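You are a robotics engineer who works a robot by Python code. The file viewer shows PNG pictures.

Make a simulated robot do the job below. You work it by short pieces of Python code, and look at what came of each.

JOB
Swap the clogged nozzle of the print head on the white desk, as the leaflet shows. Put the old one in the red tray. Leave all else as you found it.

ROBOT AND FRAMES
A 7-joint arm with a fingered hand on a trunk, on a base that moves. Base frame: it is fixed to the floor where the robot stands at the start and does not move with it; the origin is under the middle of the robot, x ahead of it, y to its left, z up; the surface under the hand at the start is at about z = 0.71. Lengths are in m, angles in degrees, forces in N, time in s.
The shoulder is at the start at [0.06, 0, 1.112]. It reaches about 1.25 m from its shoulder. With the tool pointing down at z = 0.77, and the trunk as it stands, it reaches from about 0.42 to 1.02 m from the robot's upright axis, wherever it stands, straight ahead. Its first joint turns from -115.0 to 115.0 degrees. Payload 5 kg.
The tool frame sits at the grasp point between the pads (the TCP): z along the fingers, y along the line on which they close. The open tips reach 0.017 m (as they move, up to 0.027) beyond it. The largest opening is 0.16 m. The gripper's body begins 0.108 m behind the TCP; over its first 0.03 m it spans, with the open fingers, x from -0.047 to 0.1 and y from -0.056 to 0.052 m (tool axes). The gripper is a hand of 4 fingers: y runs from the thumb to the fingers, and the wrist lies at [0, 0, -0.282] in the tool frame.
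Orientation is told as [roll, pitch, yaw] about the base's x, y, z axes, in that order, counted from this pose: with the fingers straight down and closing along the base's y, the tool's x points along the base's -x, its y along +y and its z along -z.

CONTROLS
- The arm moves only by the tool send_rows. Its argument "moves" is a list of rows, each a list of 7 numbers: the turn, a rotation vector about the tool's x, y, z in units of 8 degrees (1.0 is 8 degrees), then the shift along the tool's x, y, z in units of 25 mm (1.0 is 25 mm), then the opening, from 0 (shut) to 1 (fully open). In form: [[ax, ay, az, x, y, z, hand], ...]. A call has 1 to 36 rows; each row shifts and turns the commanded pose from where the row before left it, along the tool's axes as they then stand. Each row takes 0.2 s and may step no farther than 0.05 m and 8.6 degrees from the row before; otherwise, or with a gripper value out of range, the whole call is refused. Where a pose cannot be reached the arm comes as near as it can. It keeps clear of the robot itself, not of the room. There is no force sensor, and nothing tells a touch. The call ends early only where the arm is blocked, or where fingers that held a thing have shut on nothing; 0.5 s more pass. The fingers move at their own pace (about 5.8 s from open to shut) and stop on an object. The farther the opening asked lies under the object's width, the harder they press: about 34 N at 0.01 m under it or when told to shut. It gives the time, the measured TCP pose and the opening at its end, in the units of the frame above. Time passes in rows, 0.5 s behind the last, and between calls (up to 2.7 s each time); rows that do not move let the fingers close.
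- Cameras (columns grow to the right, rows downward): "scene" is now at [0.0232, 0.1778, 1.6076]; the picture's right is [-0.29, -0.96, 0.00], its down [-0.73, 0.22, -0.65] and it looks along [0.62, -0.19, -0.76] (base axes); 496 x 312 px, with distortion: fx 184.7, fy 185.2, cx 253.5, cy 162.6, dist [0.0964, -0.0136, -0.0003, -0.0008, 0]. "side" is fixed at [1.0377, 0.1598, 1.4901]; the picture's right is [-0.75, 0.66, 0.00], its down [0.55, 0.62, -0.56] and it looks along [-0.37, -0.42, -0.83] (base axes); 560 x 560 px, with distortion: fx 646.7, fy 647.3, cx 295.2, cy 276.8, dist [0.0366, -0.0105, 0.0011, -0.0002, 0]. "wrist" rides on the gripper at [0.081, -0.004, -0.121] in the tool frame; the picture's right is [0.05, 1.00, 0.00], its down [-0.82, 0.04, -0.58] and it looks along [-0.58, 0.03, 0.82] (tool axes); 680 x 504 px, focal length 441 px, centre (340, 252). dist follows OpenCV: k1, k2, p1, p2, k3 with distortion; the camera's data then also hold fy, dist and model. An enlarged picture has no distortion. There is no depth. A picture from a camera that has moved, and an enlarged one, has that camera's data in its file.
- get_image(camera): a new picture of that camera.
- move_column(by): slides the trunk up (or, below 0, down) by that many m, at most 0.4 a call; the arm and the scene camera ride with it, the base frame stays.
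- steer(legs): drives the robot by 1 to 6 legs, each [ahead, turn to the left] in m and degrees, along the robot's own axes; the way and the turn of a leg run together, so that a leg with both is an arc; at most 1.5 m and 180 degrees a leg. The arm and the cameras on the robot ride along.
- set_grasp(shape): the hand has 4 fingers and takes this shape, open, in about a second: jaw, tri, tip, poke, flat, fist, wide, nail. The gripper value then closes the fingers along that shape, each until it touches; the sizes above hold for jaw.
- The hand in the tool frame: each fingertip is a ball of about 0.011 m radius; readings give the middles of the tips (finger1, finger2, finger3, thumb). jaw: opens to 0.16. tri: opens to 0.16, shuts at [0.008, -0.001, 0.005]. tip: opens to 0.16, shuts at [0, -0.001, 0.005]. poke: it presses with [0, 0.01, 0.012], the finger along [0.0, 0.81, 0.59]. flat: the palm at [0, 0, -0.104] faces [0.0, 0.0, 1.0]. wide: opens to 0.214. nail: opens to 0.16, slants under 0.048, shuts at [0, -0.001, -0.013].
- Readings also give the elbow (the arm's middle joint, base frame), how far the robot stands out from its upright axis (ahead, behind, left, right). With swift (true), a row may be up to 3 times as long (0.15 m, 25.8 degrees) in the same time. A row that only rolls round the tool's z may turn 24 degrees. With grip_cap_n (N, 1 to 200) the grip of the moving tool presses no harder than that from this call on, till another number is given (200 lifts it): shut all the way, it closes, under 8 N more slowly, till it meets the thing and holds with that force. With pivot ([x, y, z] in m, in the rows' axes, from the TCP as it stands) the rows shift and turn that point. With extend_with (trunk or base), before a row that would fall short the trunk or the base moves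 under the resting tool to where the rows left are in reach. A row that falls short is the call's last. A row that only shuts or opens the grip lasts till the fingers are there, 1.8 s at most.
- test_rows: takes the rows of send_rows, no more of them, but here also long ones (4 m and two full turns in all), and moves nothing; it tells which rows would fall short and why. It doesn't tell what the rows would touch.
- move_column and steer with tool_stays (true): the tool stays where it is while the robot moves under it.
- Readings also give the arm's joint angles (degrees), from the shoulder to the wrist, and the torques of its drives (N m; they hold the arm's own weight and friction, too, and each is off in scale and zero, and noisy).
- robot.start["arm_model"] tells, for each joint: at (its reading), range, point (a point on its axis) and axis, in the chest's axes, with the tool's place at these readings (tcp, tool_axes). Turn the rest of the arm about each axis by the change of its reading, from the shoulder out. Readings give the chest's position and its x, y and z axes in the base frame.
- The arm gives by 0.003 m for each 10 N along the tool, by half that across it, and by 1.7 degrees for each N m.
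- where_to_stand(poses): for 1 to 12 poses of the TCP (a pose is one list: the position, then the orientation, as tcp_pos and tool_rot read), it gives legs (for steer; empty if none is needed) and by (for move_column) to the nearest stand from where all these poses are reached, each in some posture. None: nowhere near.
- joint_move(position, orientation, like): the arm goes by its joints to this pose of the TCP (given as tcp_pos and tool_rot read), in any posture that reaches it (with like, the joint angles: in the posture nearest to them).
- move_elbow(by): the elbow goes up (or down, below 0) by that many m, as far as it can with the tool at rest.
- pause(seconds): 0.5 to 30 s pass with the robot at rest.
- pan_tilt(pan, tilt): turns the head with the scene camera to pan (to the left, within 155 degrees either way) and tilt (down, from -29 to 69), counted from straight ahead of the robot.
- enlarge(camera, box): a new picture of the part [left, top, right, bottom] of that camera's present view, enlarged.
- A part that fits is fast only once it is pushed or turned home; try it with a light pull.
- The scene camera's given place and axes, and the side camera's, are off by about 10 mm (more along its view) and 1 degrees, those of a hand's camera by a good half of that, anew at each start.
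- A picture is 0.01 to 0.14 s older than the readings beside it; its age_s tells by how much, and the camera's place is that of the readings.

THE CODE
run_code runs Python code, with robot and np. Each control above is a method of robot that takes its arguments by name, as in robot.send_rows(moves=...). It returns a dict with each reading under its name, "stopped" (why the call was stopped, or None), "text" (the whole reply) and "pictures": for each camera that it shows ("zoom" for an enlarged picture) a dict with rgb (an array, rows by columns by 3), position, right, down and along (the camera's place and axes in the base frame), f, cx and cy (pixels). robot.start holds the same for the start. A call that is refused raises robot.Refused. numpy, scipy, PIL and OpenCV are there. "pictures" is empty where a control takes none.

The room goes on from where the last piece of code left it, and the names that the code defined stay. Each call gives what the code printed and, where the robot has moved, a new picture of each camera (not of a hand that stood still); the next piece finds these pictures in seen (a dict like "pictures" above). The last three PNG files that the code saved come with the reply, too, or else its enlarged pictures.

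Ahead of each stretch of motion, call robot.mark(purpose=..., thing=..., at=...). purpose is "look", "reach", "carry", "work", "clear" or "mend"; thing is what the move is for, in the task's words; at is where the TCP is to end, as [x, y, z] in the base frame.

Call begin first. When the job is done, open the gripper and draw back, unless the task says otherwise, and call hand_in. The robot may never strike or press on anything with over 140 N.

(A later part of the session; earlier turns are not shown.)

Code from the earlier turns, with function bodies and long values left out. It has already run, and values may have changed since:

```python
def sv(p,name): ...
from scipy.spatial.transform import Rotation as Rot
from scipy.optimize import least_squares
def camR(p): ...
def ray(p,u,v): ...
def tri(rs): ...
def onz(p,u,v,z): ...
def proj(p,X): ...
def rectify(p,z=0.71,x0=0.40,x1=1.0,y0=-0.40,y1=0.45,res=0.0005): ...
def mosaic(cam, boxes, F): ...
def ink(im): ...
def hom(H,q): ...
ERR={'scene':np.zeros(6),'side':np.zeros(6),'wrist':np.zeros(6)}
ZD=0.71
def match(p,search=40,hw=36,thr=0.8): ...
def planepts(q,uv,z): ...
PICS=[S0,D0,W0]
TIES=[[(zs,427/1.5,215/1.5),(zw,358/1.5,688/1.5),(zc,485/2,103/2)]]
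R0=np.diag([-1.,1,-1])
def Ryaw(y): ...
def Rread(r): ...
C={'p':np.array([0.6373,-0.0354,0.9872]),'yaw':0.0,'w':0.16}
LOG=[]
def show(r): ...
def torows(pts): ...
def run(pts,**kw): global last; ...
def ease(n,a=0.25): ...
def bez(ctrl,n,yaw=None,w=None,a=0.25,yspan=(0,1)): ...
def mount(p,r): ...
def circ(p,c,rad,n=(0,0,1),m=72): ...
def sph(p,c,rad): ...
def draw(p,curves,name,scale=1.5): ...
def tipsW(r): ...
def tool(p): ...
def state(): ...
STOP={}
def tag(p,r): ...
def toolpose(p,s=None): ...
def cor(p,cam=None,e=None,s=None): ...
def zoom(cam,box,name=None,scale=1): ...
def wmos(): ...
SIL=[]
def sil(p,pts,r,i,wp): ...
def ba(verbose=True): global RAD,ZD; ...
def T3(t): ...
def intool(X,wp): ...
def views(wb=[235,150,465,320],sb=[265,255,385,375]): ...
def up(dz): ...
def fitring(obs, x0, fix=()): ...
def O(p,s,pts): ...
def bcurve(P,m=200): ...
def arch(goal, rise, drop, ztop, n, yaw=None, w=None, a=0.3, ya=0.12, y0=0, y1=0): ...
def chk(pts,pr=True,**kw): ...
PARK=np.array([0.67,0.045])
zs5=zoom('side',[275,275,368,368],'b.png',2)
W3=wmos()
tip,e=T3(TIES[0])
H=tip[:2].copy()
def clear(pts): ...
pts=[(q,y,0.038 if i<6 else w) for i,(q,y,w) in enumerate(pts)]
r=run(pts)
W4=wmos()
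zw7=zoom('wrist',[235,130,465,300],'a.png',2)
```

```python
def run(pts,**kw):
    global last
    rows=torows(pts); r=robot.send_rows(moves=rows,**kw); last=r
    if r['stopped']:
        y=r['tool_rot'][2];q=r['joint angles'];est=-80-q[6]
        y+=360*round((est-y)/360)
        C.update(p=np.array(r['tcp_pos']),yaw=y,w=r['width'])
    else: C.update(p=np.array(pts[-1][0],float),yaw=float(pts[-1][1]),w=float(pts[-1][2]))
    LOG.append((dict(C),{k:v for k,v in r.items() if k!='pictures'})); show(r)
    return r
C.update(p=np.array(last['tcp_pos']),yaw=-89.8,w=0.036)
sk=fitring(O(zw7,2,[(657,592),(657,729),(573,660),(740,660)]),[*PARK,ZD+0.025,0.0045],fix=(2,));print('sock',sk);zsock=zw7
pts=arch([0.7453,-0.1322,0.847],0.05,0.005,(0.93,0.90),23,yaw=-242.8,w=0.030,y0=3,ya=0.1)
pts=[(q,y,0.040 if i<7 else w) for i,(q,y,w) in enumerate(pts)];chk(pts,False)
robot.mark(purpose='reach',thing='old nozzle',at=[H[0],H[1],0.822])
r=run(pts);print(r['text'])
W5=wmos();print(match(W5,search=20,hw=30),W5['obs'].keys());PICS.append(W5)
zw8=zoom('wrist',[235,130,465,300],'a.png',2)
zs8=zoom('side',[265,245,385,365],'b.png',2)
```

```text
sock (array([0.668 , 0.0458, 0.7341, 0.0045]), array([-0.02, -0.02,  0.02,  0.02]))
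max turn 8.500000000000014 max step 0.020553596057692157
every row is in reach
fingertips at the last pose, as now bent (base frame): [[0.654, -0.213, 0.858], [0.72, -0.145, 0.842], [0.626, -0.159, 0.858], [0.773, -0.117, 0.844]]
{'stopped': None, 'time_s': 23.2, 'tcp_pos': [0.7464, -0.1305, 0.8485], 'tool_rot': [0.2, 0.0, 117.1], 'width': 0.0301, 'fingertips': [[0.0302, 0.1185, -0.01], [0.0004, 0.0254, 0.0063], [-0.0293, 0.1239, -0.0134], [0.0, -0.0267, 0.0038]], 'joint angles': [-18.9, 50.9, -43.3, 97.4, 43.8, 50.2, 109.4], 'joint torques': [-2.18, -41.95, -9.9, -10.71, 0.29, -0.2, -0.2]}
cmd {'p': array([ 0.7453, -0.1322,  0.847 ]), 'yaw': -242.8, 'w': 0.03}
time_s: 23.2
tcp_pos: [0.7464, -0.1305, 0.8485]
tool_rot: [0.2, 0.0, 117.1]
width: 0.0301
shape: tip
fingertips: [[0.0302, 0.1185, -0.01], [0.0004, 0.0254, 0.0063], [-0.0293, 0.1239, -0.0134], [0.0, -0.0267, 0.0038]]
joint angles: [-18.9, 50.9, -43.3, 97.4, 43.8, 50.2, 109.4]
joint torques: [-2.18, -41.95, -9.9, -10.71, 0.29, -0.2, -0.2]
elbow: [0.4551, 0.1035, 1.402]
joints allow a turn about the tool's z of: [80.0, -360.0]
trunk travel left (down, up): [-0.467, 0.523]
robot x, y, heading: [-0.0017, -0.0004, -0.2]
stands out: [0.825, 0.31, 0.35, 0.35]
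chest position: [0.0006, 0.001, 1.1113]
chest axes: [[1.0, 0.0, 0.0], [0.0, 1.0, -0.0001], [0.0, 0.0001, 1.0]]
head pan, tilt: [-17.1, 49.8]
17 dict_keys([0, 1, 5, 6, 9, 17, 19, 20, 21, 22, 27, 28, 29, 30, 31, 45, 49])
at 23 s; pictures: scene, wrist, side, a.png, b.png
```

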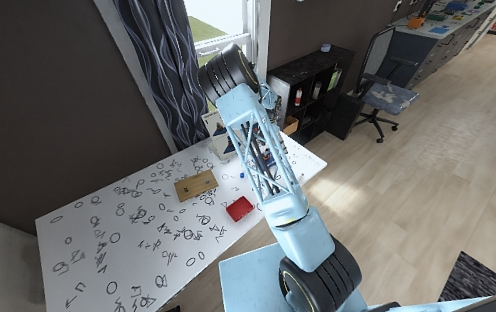

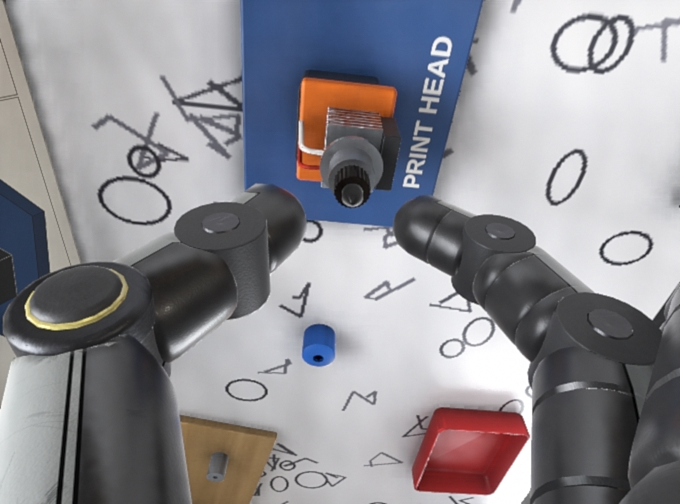

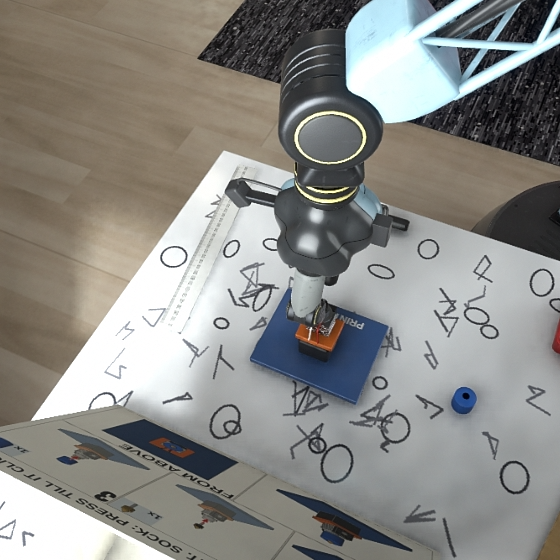

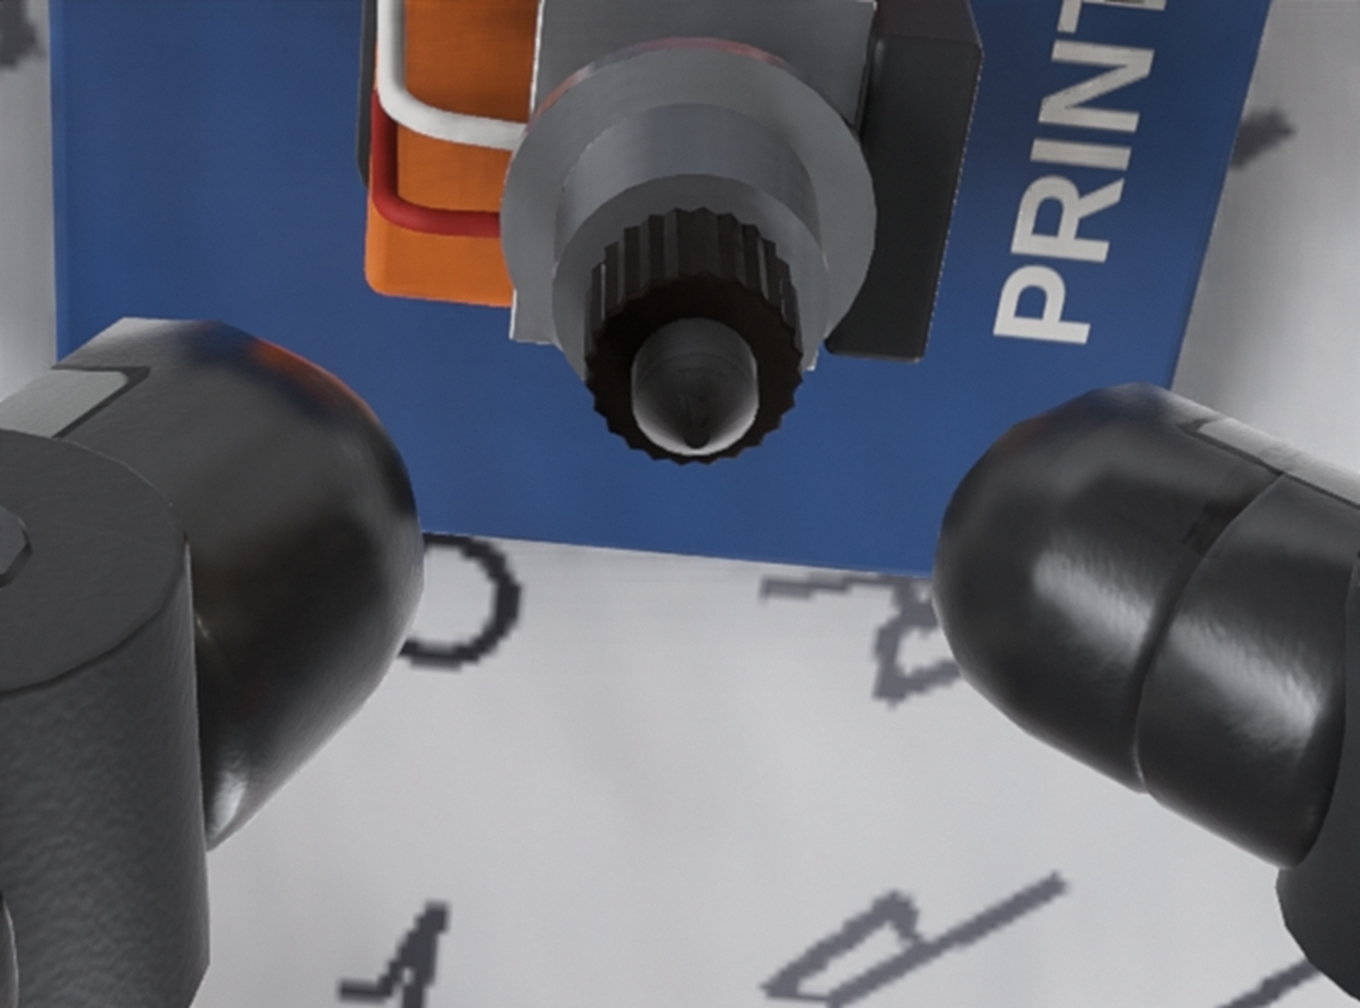

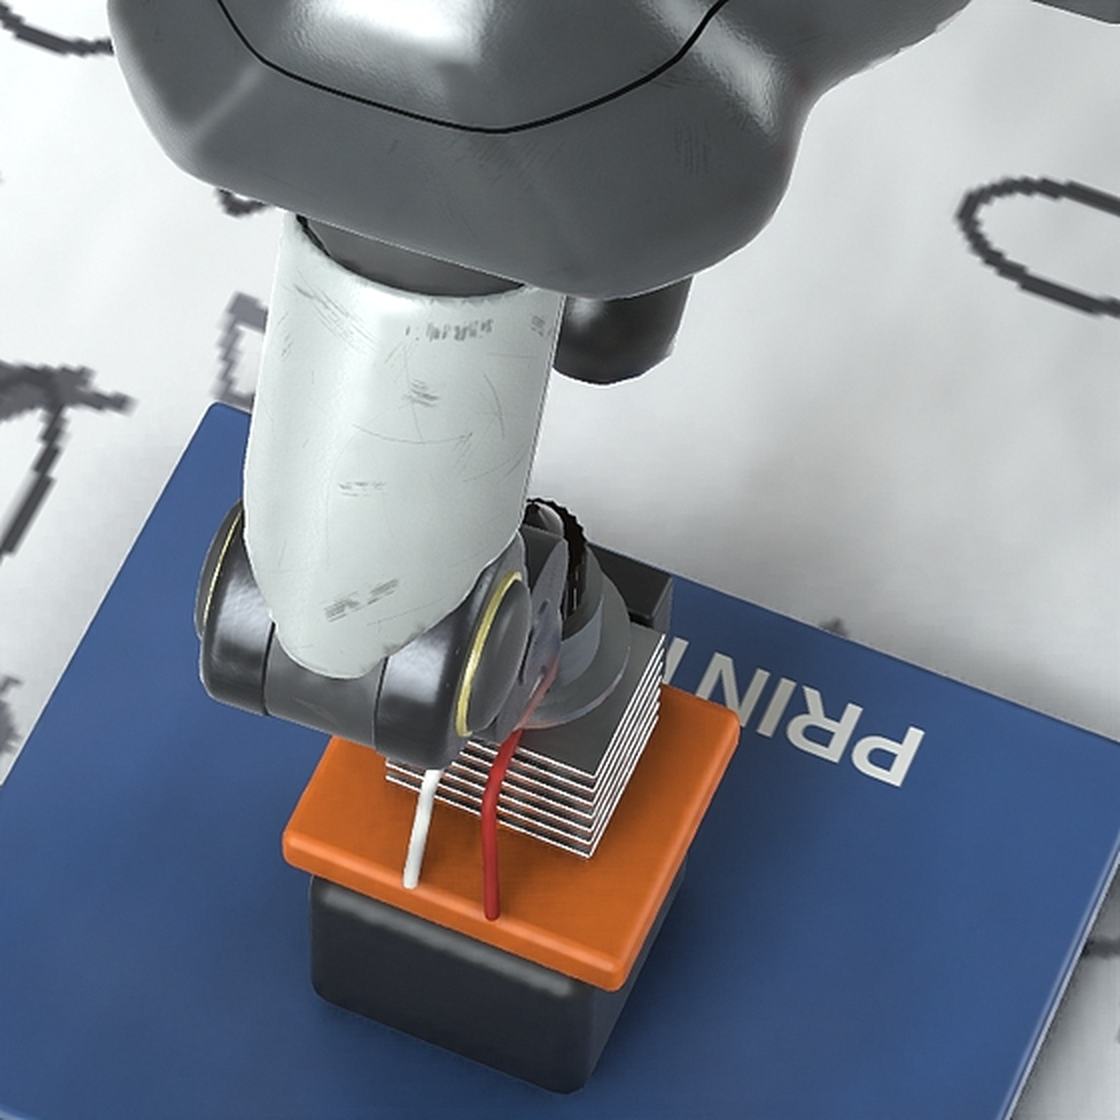

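```python
import inspect
TIES[0].append((zw8,696/2,437.5/2))
SIGP=0.0007
def ba(verbose=True):
    global ZD,RAD
    ks=sorted({p['stop'] for p in PICS if p['cam']=='wrist'}|{p['stop'] for t in TIES for p,_,_ in t if p['cam']=='wrist'})
    def f(x):
        E={'scene':x[0:6],'side':x[6:12],'wrist':x[12:18]};z=x[18];rad={1:x[19],3:x[20]};S={k:x[21+6*i:27+6*i] for i,k in enumerate(ks)};res=[]
        cc={}
        def cp(p):
            if id(p) not in cc: cc[id(p)]=cor(p,e=E[p['cam']],s=S.get(p.get('stop')))
            return cc[id(p)]
        P={}
        for p in PICS:
            if not p['obs']: continue
            ids=list(p['obs']);X=planepts(cp(p),np.array([p['obs'][i] for i in ids]),z)
            for i,a in zip(ids,X):P.setdefault(i,[]).append(a[:2])
        for i,a in P.items():
            if len(a)>1: res+=list(((np.array(a)-np.mean(a,0))/0.00015).ravel())
        n=len(res)
        for t in TIES:
            rs=[ray(cp(p),u-.5,v-.5) for p,u,v in t];X,_=tri(rs)
            for (o,d),(p,_,_) in zip(rs,t): res+=list(np.cross(X-o,d)/{'scene':0.0006,'side':0.0002,'wrist':0.00015}[p['cam']])
        m=len(res)
        for p,u,v,c,i,wp in SIL:
            t,Rt=toolpose(wp,S.get(wp['stop']));o,d=ray(cp(p),u-.5,v-.5);res.append((np.linalg.norm(np.cross(t+Rt@c-o,d))-rad[i])/0.0008)
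        f.sil=np.array(res[m:])*0.8
        for c,s in(('scene',1),('side',1),('wrist',0.55)):
            res+=list(E[c][:3]/np.radians(0.6*s))+list(E[c][3:]/(np.array([0.006,0.006,0.012])*s))
        for k in ks: res+=list(S[k][:3]/np.radians(0.08))+list(S[k][3:]/SIGP)
        res+=[(z-0.71)/0.004,(x[19]-0.0105)/0.001,(x[20]-0.012)/0.001]; f.n=n
        return np.array(res)
    s=least_squares(f,np.r_[ERR['scene'],ERR['side'],ERR['wrist'],ZD,0.0105,0.012,np.concatenate([STOP[k] for k in ks])],x_scale=0.01,loss='soft_l1',f_scale=2,max_nfev=20)
    x=s.x;f(x);ERR.update(scene=x[:6],side=x[6:12],wrist=x[12:18]);ZD=x[18];RAD=x[19:21]
    for i,k in enumerate(ks):STOP[k]=x[21+6*i:27+6*i]
    print('rms mm',np.sqrt(np.mean(s.fun[:f.n]**2))*0.15,'ZD',ZD,'rad',RAD,'sil',f.sil.round(1))
    for c in ERR: print(c,np.degrees(ERR[c][:3]),ERR[c][3:]*1000)
    if verbose:
        for k in ks: print(k,np.degrees(STOP[k][:3]),STOP[k][3:]*1000)
ba();tip,e=T3(TIES[0]);print(tip,np.array(e)*1000);print('tool',toolpose(zw8)[0],'axis in tool',intool([tip[0],tip[1],0.8485],zw8))
for n,o,o2,x0 in(('knurl top',[(494,340),(637,341),(565,399),(567,281)],[(584,360),(804,372),(700,464),(695,277)],[*H,0.817,0.007]),('knurl bottom',[(563,453),(510,430),(615,432)],[(700,208),(625,230),(776,241)],[*H,0.807,0.007]),('block top',[(468,393),(657,395),(560,472)],[(552,296),(692,175),(831,300)],[*H,0.807,0.009]),('flange',[(427,455),(693,457),(558,568)],[(501,215),(876,215),(690,52)],[*H,0.797,0.013])):
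    print(n,fitring(O(zs5,2,o)+O(zw8,2,o2),x0))
```

```text
rms mm 0.05365433499358227 ZD 0.7093118748436525 rad [0.0101 0.0126] sil [-0.3 -0.2  0.1 -0.8 -0.2 -0.3 -0.2  0.3  0.4  0.3  0.1  0.8  0.7  0.5 -0.4 -0.   0.6 -0.4 -0.4 -0.3 -0.1]
scene [ 0.3037 -0.043  -0.701 ] [  5.6591   2.0886 -12.5275]
side [-0.0231 -0.3607  0.5308] [-0.3176 -1.8616 18.5791]
wrist [-0.467  -0.2811  0.0081] [-2.2849  1.2787 -0.1484]
0.0 [ 0.1536  0.0559 -0.0013] [ 0.1981 -0.3633 -0.2391]
4.5 [-0.027   0.0284  0.0347] [-0.0863  0.3788  0.4822]
6.2 [-0.0237  0.0522 -0.042 ] [-0.5543 -0.0475 -0.0272]
14.4 [-0.074   0.0272 -0.0081] [ 0.0821  0.6062 -0.0705]
18.1 [-0.0344  0.0096  0.0043] [0.1868 0.0672 0.6346]
23.2 [ 0.1236 -0.056   0.0112] [ 0.2346 -0.5323 -0.7523]
[ 0.7451 -0.1319  0.8278] [0.4045 0.5616 0.3126 0.1157 0.1902 0.2804]
tool [ 0.7466 -0.131   0.8477] axis in tool [ 0.0001  0.0018 -0.0007]
knurl top (array([ 0.7451, -0.1319,  0.8186,  0.007 ]), array([ 0.1 ,  0.07, -0.14, -0.16,  0.18,  0.22, -0.12, -0.16]))
knurl bottom (array([ 0.745 , -0.132 ,  0.8084,  0.007 ]), array([ 0.11,  0.01, -0.1 , -0.14,  0.01,  0.11]))
block top (array([ 0.7451, -0.1319,  0.809 ,  0.0094]), array([ 0.01, -0.06,  0.05, -0.  , -0.06,  0.06]))
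flange (array([ 0.7451, -0.1318,  0.797 ,  0.0134]), array([ 0.1 , -0.09,  0.11, -0.06,  0.1 , -0.16]))
at 23 s; pictures: none, as the robot has not moved
```

```python
H=tip[:2].copy();TIP0=tip.copy()
r=run(bez([[0.7440,-0.1330,0.84],[0.7440,-0.1330,0.8212]],5,w=0.024,a=0.3))
def locate(search=20):
    W=wmos();n=match(W,search=search,hw=30);ids=list(W['obs'])
    X=np.array([MAP[i] for i in ids if i in MAP]);uv=np.array([W['obs'][i] for i in ids if i in MAP])
    def f(s): return np.r_[((planepts(cor(W,s=s),uv,ZD)[:,:2]-X)/0.00015).ravel(),s[:3]/np.radians(0.08),s[3:]/SIGP]
    s=least_squares(f,np.zeros(6),x_scale=0.001,loss='soft_l1',f_scale=2);STOP[W['stop']]=s.x
    t,Rt=toolpose(W);print(n,'marks, rms',round(np.sqrt(np.mean(s.fun[:-6]**2))*.15,3),'tool',t,Rot.from_matrix(Rt@R0.T).as_euler('xyz',degrees=True),'off cmd mm',(t-C['p'])*1000);return W
def mkmap():
    global MAP
    P={}
    for p in PICS:
        ids=list(p['obs']);X=planepts(cor(p),np.array([p['obs'][i] for i in ids]),ZD)
        for i,a in zip(ids,X):P.setdefault(i,[]).append(a[:2])
    MAP={i:np.mean(a,0) for i,a in P.items()}
mkmap();W6=locate();print('axis in tool',intool([*H,0.816],W6))
WB=[292,175,405,259]
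zw9=zoom('wrist',WB,'a.png',1.5);print(proj(cor(zw9),TIP0)*1.5)
```

```text
{'stopped': None, 'time_s': 24.6, 'tcp_pos': [0.7439, -0.1331, 0.8223], 'tool_rot': [0.1, -0.1, 117.3], 'width': 0.0242, 'fingertips': [[0.0293, 0.1249, -0.0151], [0.0006, 0.0222, 0.0052], [-0.0297, 0.1211, -0.0116], [-0.0003, -0.0242, 0.004]], 'joint angles': [-17.8, 52.6, -41.7, 97.6, 45.2, 48.2, 108.3], 'joint torques': [-2.38, -42.5, -9.77, -10.2, 0.39, -0.2, -0.21]}
cmd {'p': array([ 0.744 , -0.133 ,  0.8212]), 'yaw': -242.8, 'w': 0.024}
15 marks, rms 0.072 tool [ 0.7451 -0.1326  0.8214] [  0.0795  -0.0772 117.1658] off cmd mm [1.0623 0.388  0.1904]
axis in tool [-0.0006 -0.0004  0.0054]
[501.6228 646.9175]
at 25 s; pictures: scene, wrist, side, a.png
```

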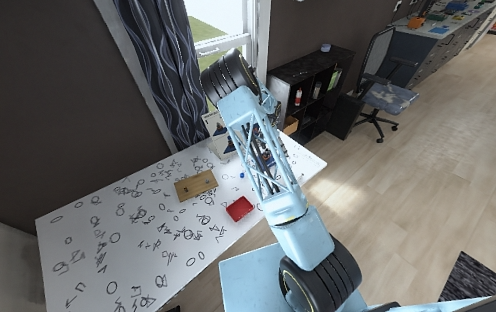

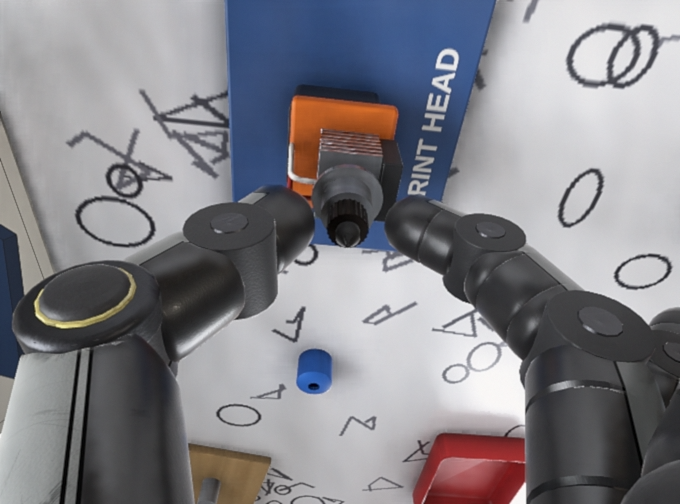

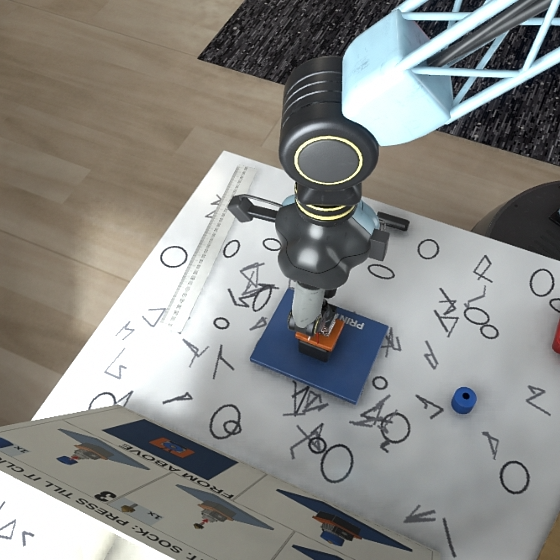

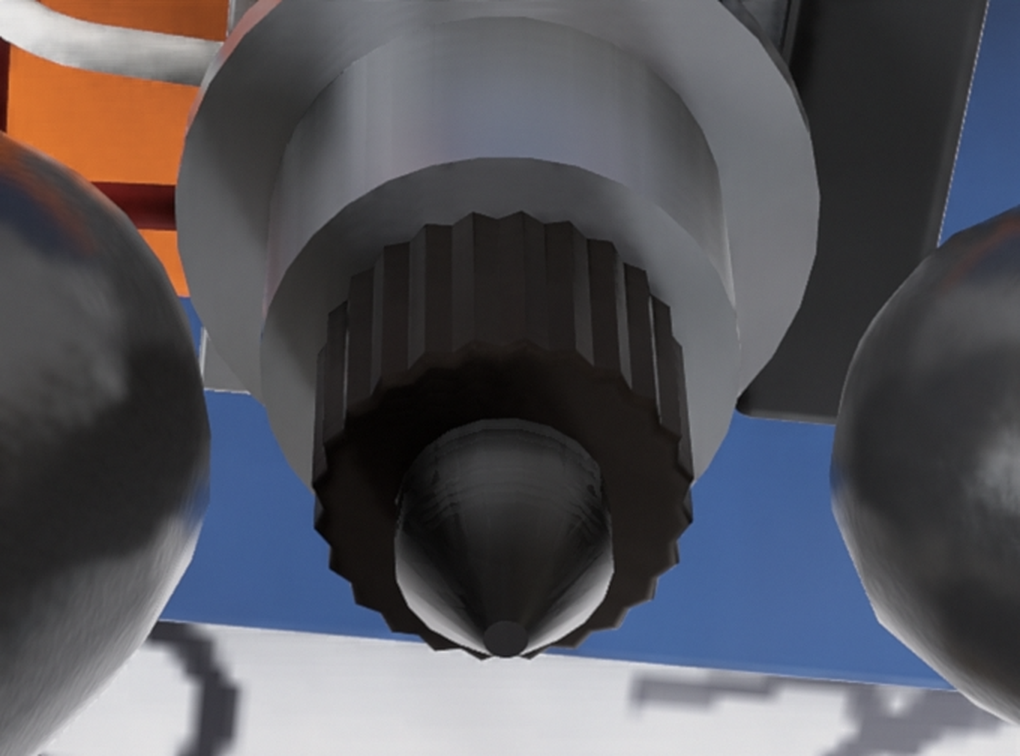

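```python
g=np.array([0.7440,-0.1326,0.8218])
r=run([(g,C['yaw'],0.004),(g,C['yaw'],0.004)],grip_cap_n=25)
W7=locate();print('axis in tool',intool([*H,0.816],W7))
zw10=zoom('wrist',WB,'a.png',1.5);print(proj(cor(zw10),TIP0)*1.5)
```

```text
{'stopped': None, 'time_s': 26.3, 'tcp_pos': [0.7435, -0.1307, 0.8223], 'tool_rot': [0.2, -0.1, 117.3], 'width': 0.0115, 'fingertips': [[0.0303, 0.1065, -0.001], [0.0005, 0.0136, 0.0049], [-0.0296, 0.1068, -0.0004], [-0.0005, -0.0158, 0.0035]], 'joint angles': [-18.0, 52.6, -41.8, 97.5, 45.0, 48.3, 108.5], 'joint torques': [-1.45, -43.22, -10.36, -11.55, 0.36, -0.21, 0.0]}
cmd {'p': array([ 0.744 , -0.1326,  0.8218]), 'yaw': -242.8, 'w': 0.004}
13 marks, rms 0.049 tool [ 0.7453 -0.1313  0.8218] [  0.2178  -0.07   117.2289] off cmd mm [1.3495 1.3162 0.0408]
axis in tool [0.0005 0.0005 0.0058]
[527.9418 616.3719]
at 26 s; pictures: scene, wrist, side, a.png
```

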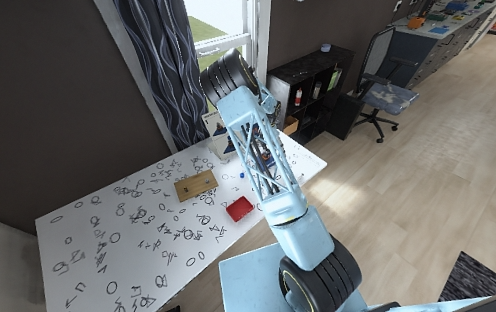

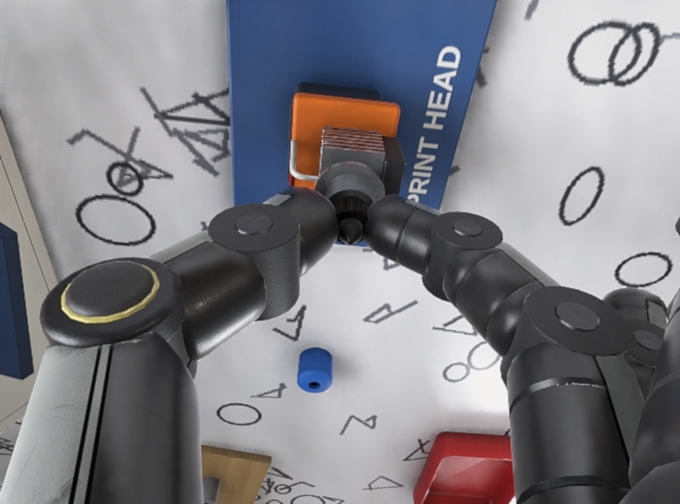

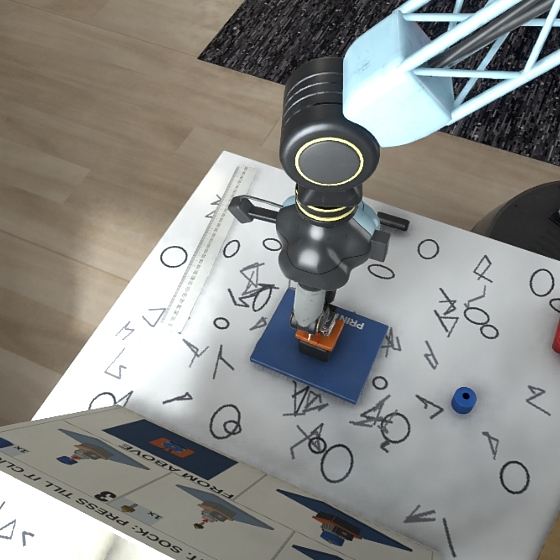

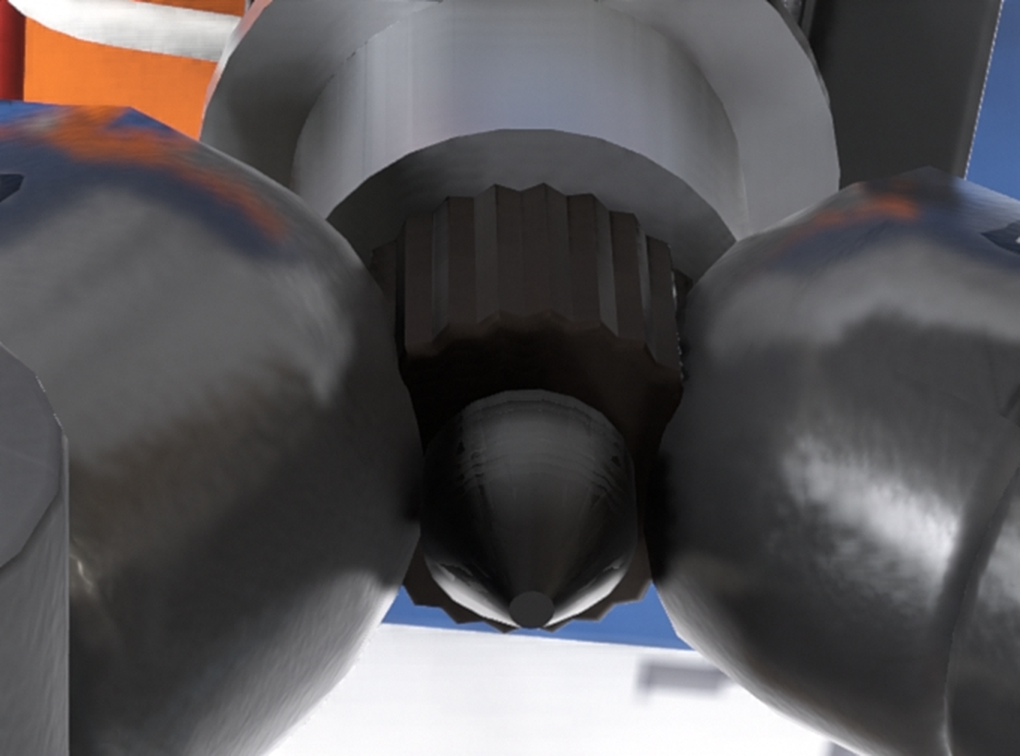

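```python
def roll(dy,n,a=0.25): return [(C['p'].copy(),C['yaw']+dy*e,C['w']) for e in ease(n,a)]
robot.mark(purpose='work',thing='unscrew the old nozzle',at=[H[0],H[1],0.822])
r=run(roll(97,8,0.3))
W8=locate();print('axis in tool',intool([*H,0.816],W8))
zw11=zoom('wrist',WB,'a.png',1.5);print(proj(cor(zw11),TIP0)*1.5)
zs11=zoom('side',[275,275,368,368],'b.png',2)
```

```text
{'stopped': None, 'time_s': 28.6, 'tcp_pos': [0.7447, -0.1339, 0.8231], 'tool_rot': [0.3, -0.3, -145.4], 'width': 0.0119, 'fingertips': [[0.0298, 0.0946, 0.0036], [-0.0003, 0.0132, 0.0039], [-0.0303, 0.0947, 0.0046], [0.0008, -0.017, 0.0031]], 'joint angles': [-3.5, 45.9, -20.1, 97.8, 21.7, 40.2, 27.7], 'joint torques': [-5.34, -43.46, 0.09, -13.65, 1.61, -0.26, -0.15]}
cmd {'p': array([ 0.744 , -0.1326,  0.8218]), 'yaw': -145.8, 'w': 0.004}
8 marks, rms 0.554 tool [ 0.7433 -0.1338  0.8228] [   0.2466   -0.3749 -145.4047] off cmd mm [-0.6659 -1.2238  0.9939]
axis in tool [ 0.0026 -0.0006  0.0068]
[500.8375 552.4889]
at 29 s; pictures: scene, wrist, side, a.png, b.png
```

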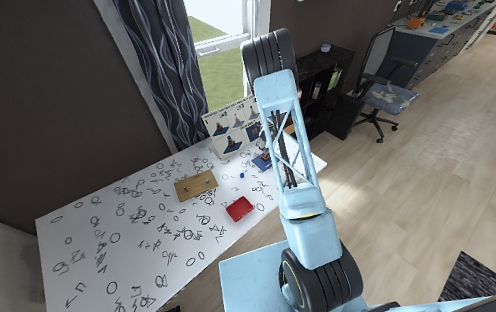

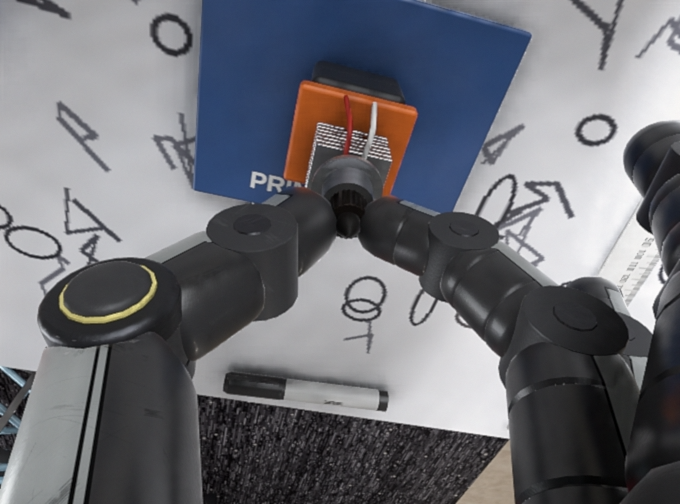

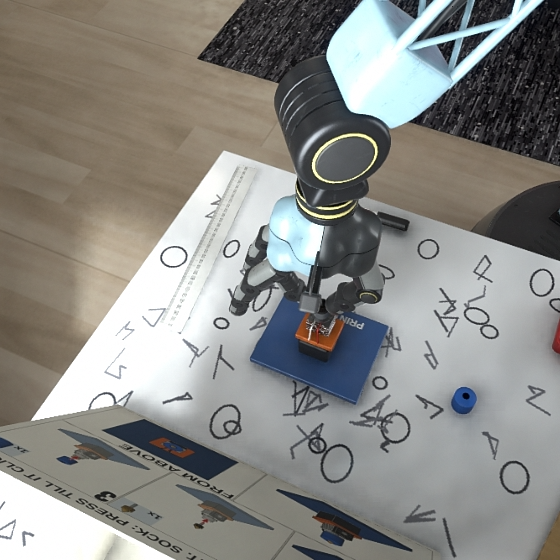

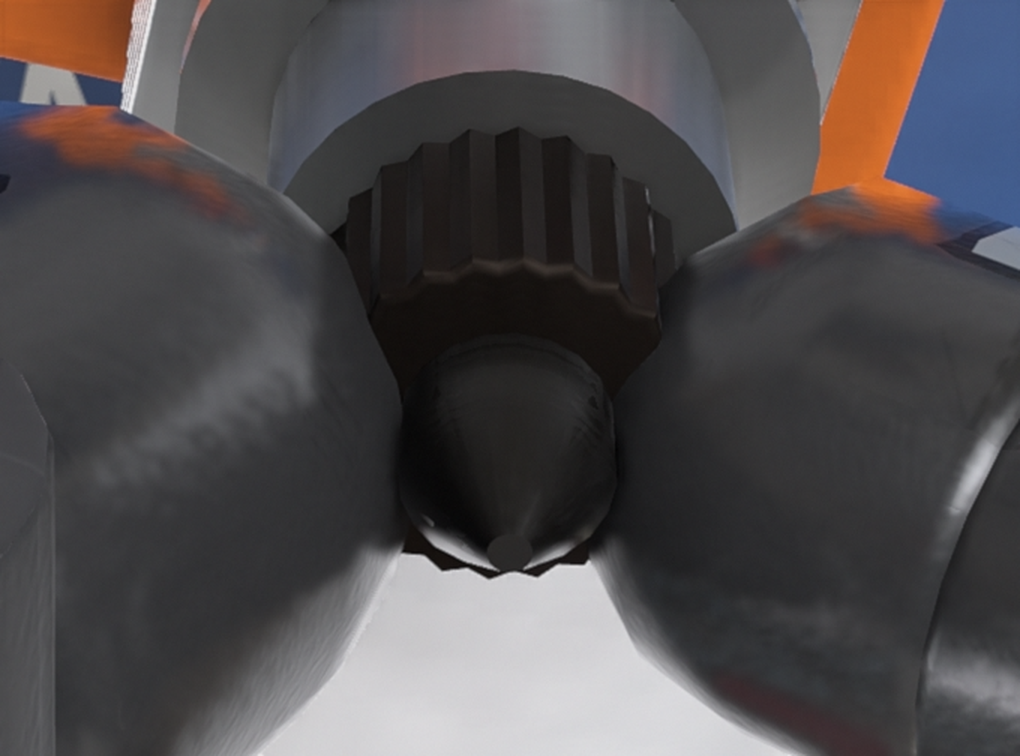

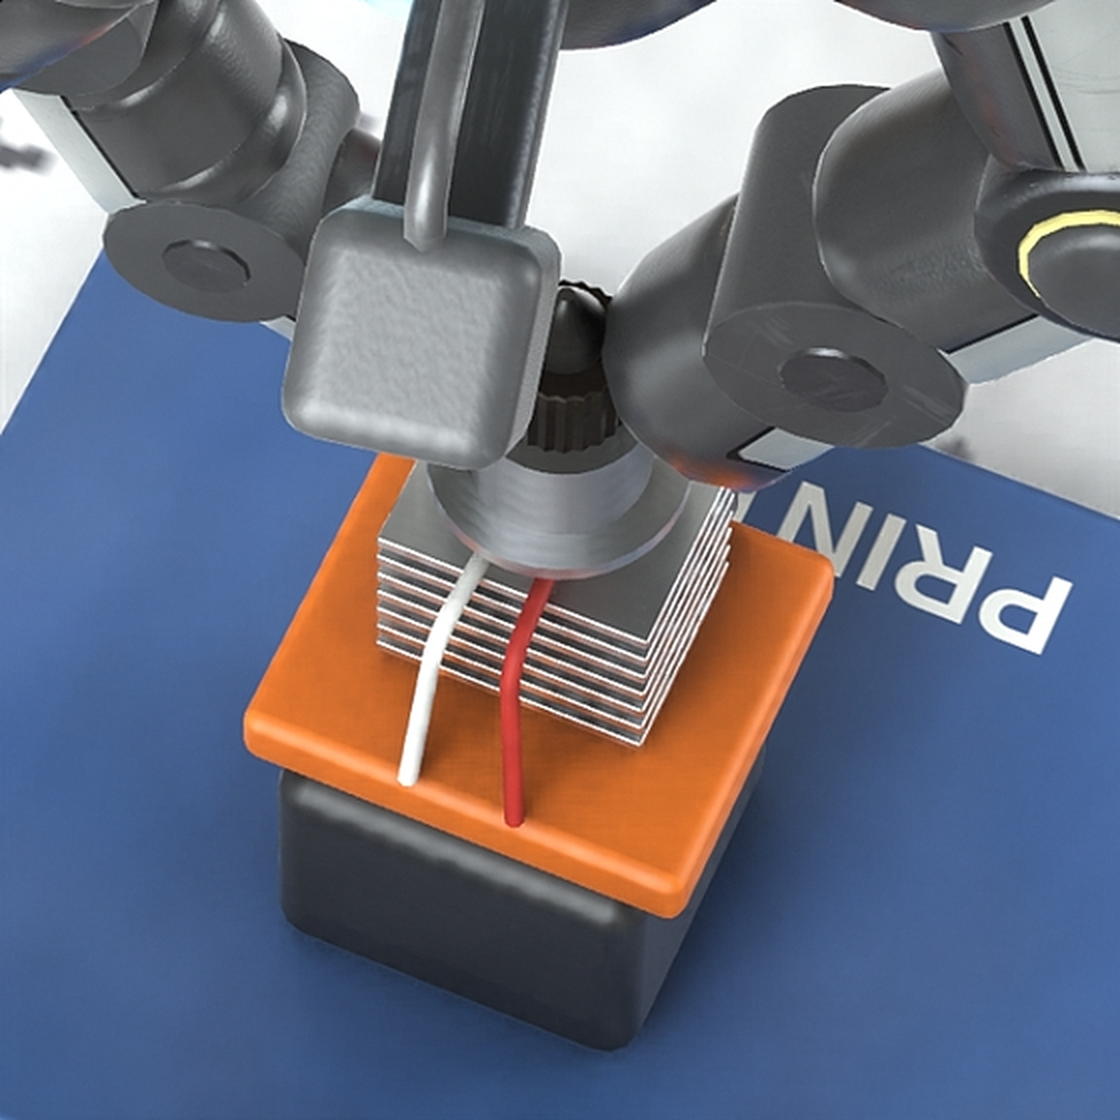

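```python
def screw(dy,shift,rate=13,w=None):
    # the shift goes into the slow first rows, the rest only rolls
    s=np.sign(dy);head=[3,6,8.4];tail=[8,4];n=max(int(np.ceil((abs(dy)-sum(head)-sum(tail))/rate)),1)
    st=np.r_[head,np.full(n,(abs(dy)-sum(head)-sum(tail))/n),tail];ys=C['yaw']+s*np.cumsum(st)
    return [(C['p']+np.array(shift)*min(1,(i+1)/3),y,C['w'] if w is None else w) for i,y in enumerate(ys)]
print(last['chest position'])
pts=screw(128,[0.0012,0.0014,0.0004]);chk(pts,False)
r=run(pts,grip_cap_n=16);print(last['chest position'])
W9=locate();print('axis in tool',intool([*H,0.816],W9))
zw12=zoom('wrist',WB,'a.png',1.5);print(proj(cor(zw12),TIP0)*1.5)
zs12=zoom('side',[275,275,368,368],'b.png',2)
```

```text
[0.0005, 0.0008, 1.1118]
max turn 12.325000000000003 max step 0.0006289320754704827
every row is in reach
fingertips at the last pose, as now bent (base frame): [[0.746, -0.031, 0.819], [0.75, -0.118, 0.819], [0.803, -0.049, 0.819], [0.741, -0.147, 0.82]]
{'stopped': None, 'time_s': 31.5, 'tcp_pos': [0.7478, -0.1321, 0.8245], 'tool_rot': [-0.3, -0.1, -17.6], 'width': 0.011, 'fingertips': [[0.0298, 0.0946, 0.0036], [-0.0003, 0.0126, 0.0047], [-0.0303, 0.0947, 0.0046], [0.0001, -0.0167, 0.0048]], 'joint angles': [18.9, 44.8, 11.3, 97.2, -13.1, 39.2, -73.0], 'joint torques': [-3.55, -42.68, 5.41, -11.1, 1.04, 0.56, -0.16]}
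cmd {'p': array([ 0.7452, -0.1312,  0.8222]), 'yaw': -17.80000000000001, 'w': 0.004}
[0.0008, 0.0007, 1.1115]
8 marks, rms 0.086 tool [ 0.7476 -0.1319  0.8236] [ -0.2284  -0.2022 -17.9037] off cmd mm [ 2.3953 -0.7063  1.3944]
axis in tool [ 0.0024 -0.0008  0.0076]
[492.6971 542.8695]
at 32 s; pictures: scene, wrist, side, a.png, b.png
```

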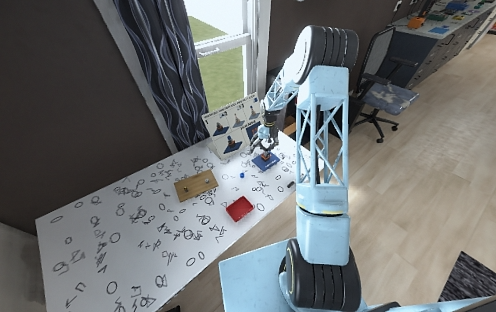

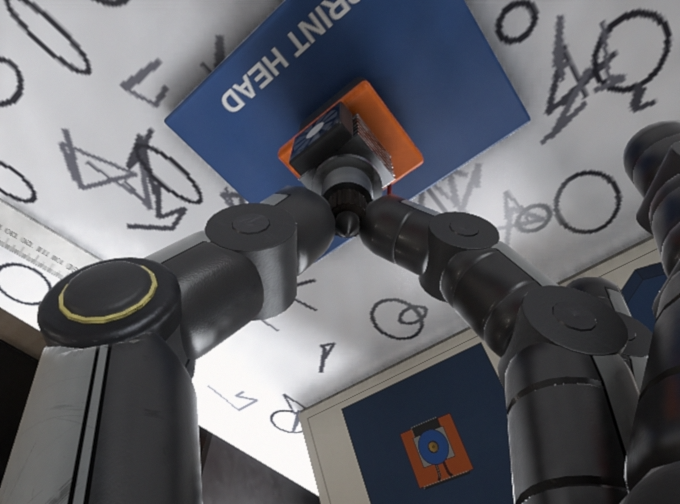

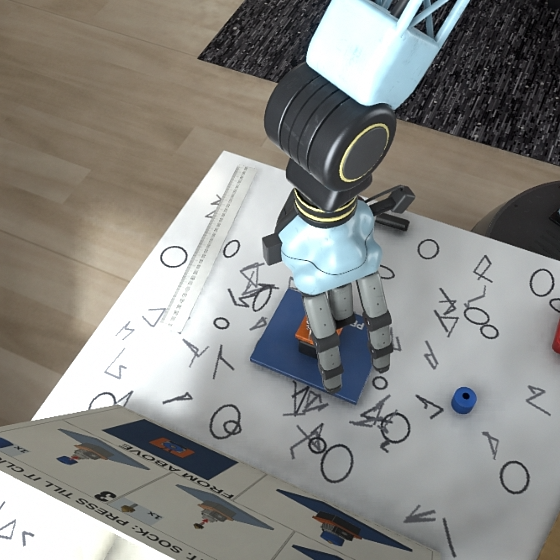

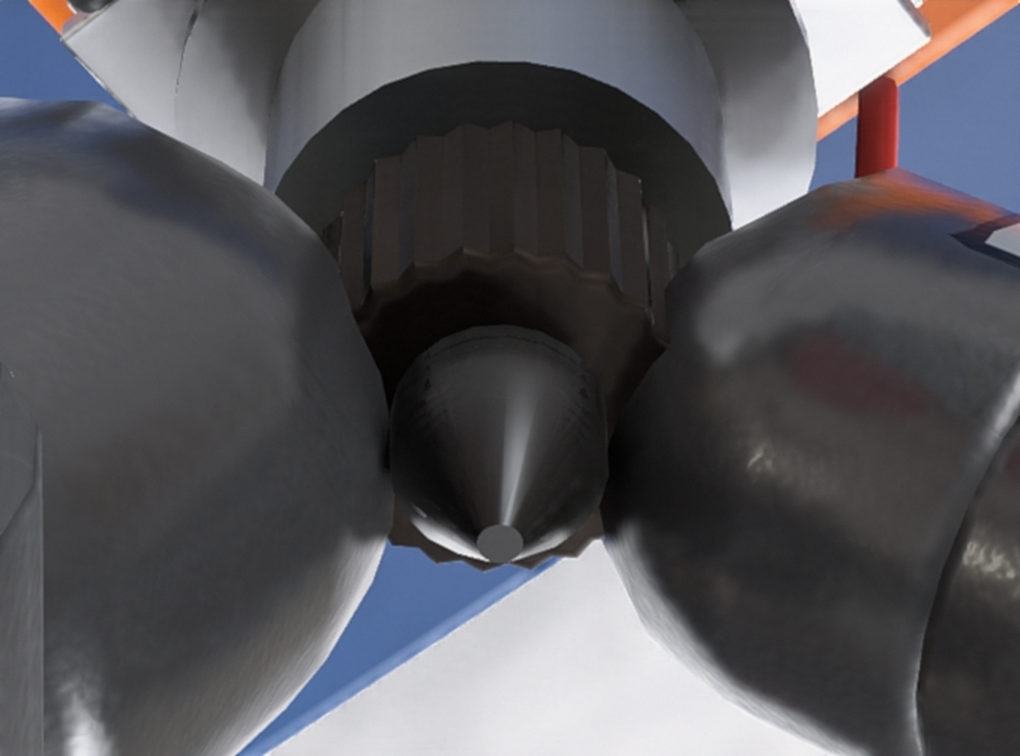

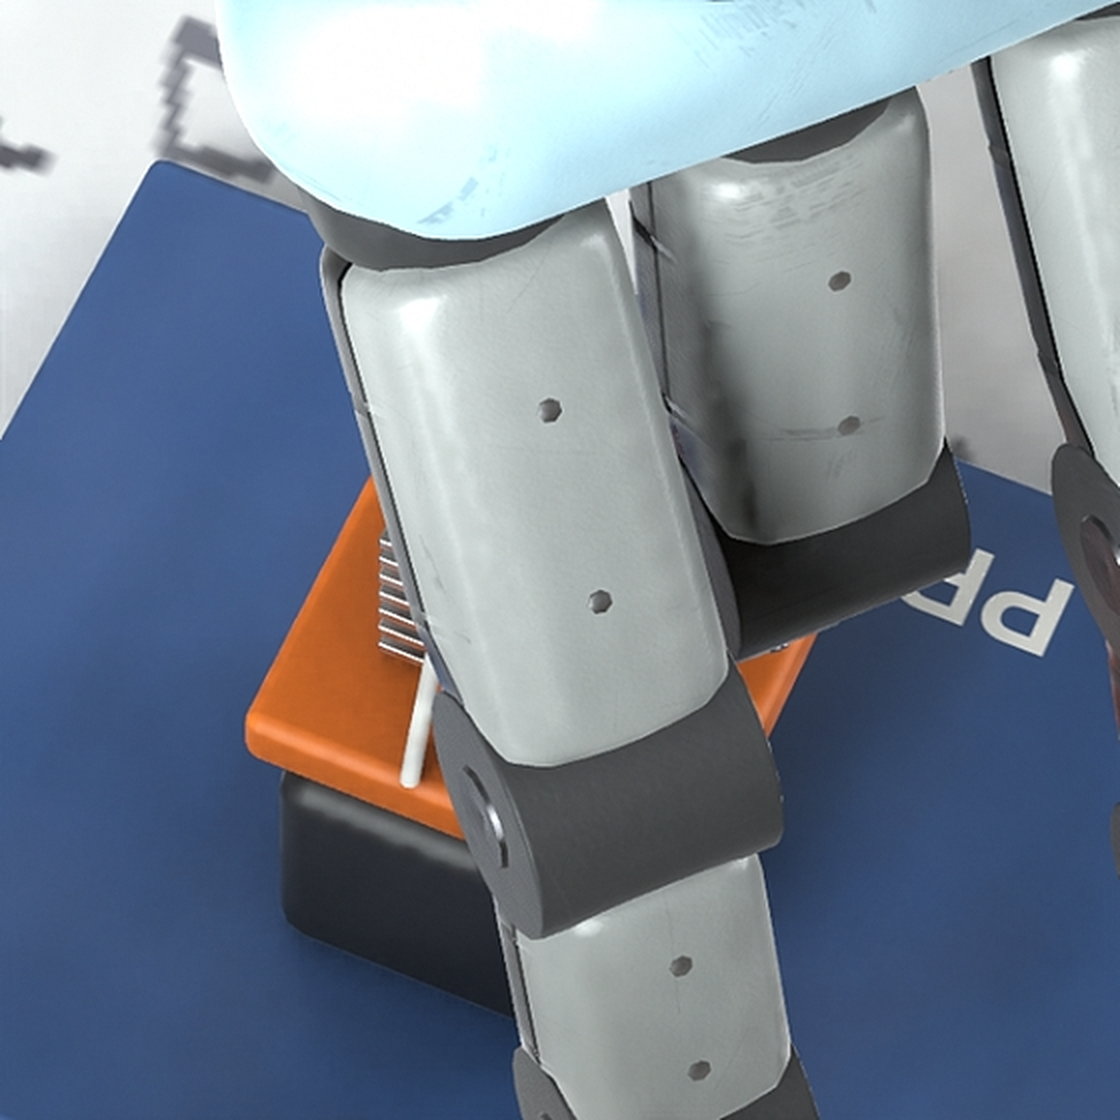

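```python
def orbit(dy,off,shift=(0,0,0),rate=8.4,w=None,a=0.12):
    n=int(np.ceil(abs(dy)/rate/(1-a)));off=np.array([off[0],off[1],0.]);c=C['p']+Ryaw(C['yaw'])@off
    return [(c+np.array(shift)*e-Ryaw(C['yaw']+dy*e)@off,C['yaw']+dy*e,C['w'] if w is None else w) for e in ease(n,a)]
pts=orbit(118,[0.0022,-0.0006],[0.0002,-0.0003,0]);chk(pts,False)
r=run(pts);print(last['chest position'],last["joints allow a turn about the tool's z of"])
W10=locate();print('axis in tool',intool([*H,0.816],W10))
zw13=zoom('wrist',WB,'a.png',1.5);print(proj(cor(zw13),TIP0)*1.5)
zs13=zoom('side',[275,275,368,368],'b.png',2)
```

```text
max turn 8.37869822485208 max step 0.0003248126081556584
every row is in reach
fingertips at the last pose, as now bent (base frame): [[0.655, -0.175, 0.819], [0.73, -0.131, 0.818], [0.644, -0.116, 0.819], [0.759, -0.125, 0.819]]
{'stopped': None, 'time_s': 35.0, 'tcp_pos': [0.7436, -0.1296, 0.824], 'tool_rot': [0.0, 0.2, 100.4], 'width': 0.0117, 'fingertips': [[0.0298, 0.0946, 0.0036], [-0.0003, 0.0126, 0.0047], [-0.0303, 0.0947, 0.0046], [-0.0002, -0.0166, 0.0027]], 'joint angles': [39.0, 51.9, 40.8, 98.1, -44.5, 47.6, -167.7], 'joint torques': [-2.87, -40.62, 10.35, -8.63, 0.99, 0.31, 0.18]}
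cmd {'p': array([ 0.7421, -0.1293,  0.8222]), 'yaw': 100.19999999999999, 'w': 0.004}
[0.0008, 0.0006, 1.1117] [360.0, -20.0]
14 marks, rms 0.22 tool [ 0.744  -0.129   0.8235] [-0.0478  0.1753 99.2716] off cmd mm [1.8594 0.373  1.3091]
axis in tool [ 0.0031 -0.0006  0.0075]
[499.4633 526.1894]
at 35 s; pictures: scene, wrist, side, a.png, b.png
```

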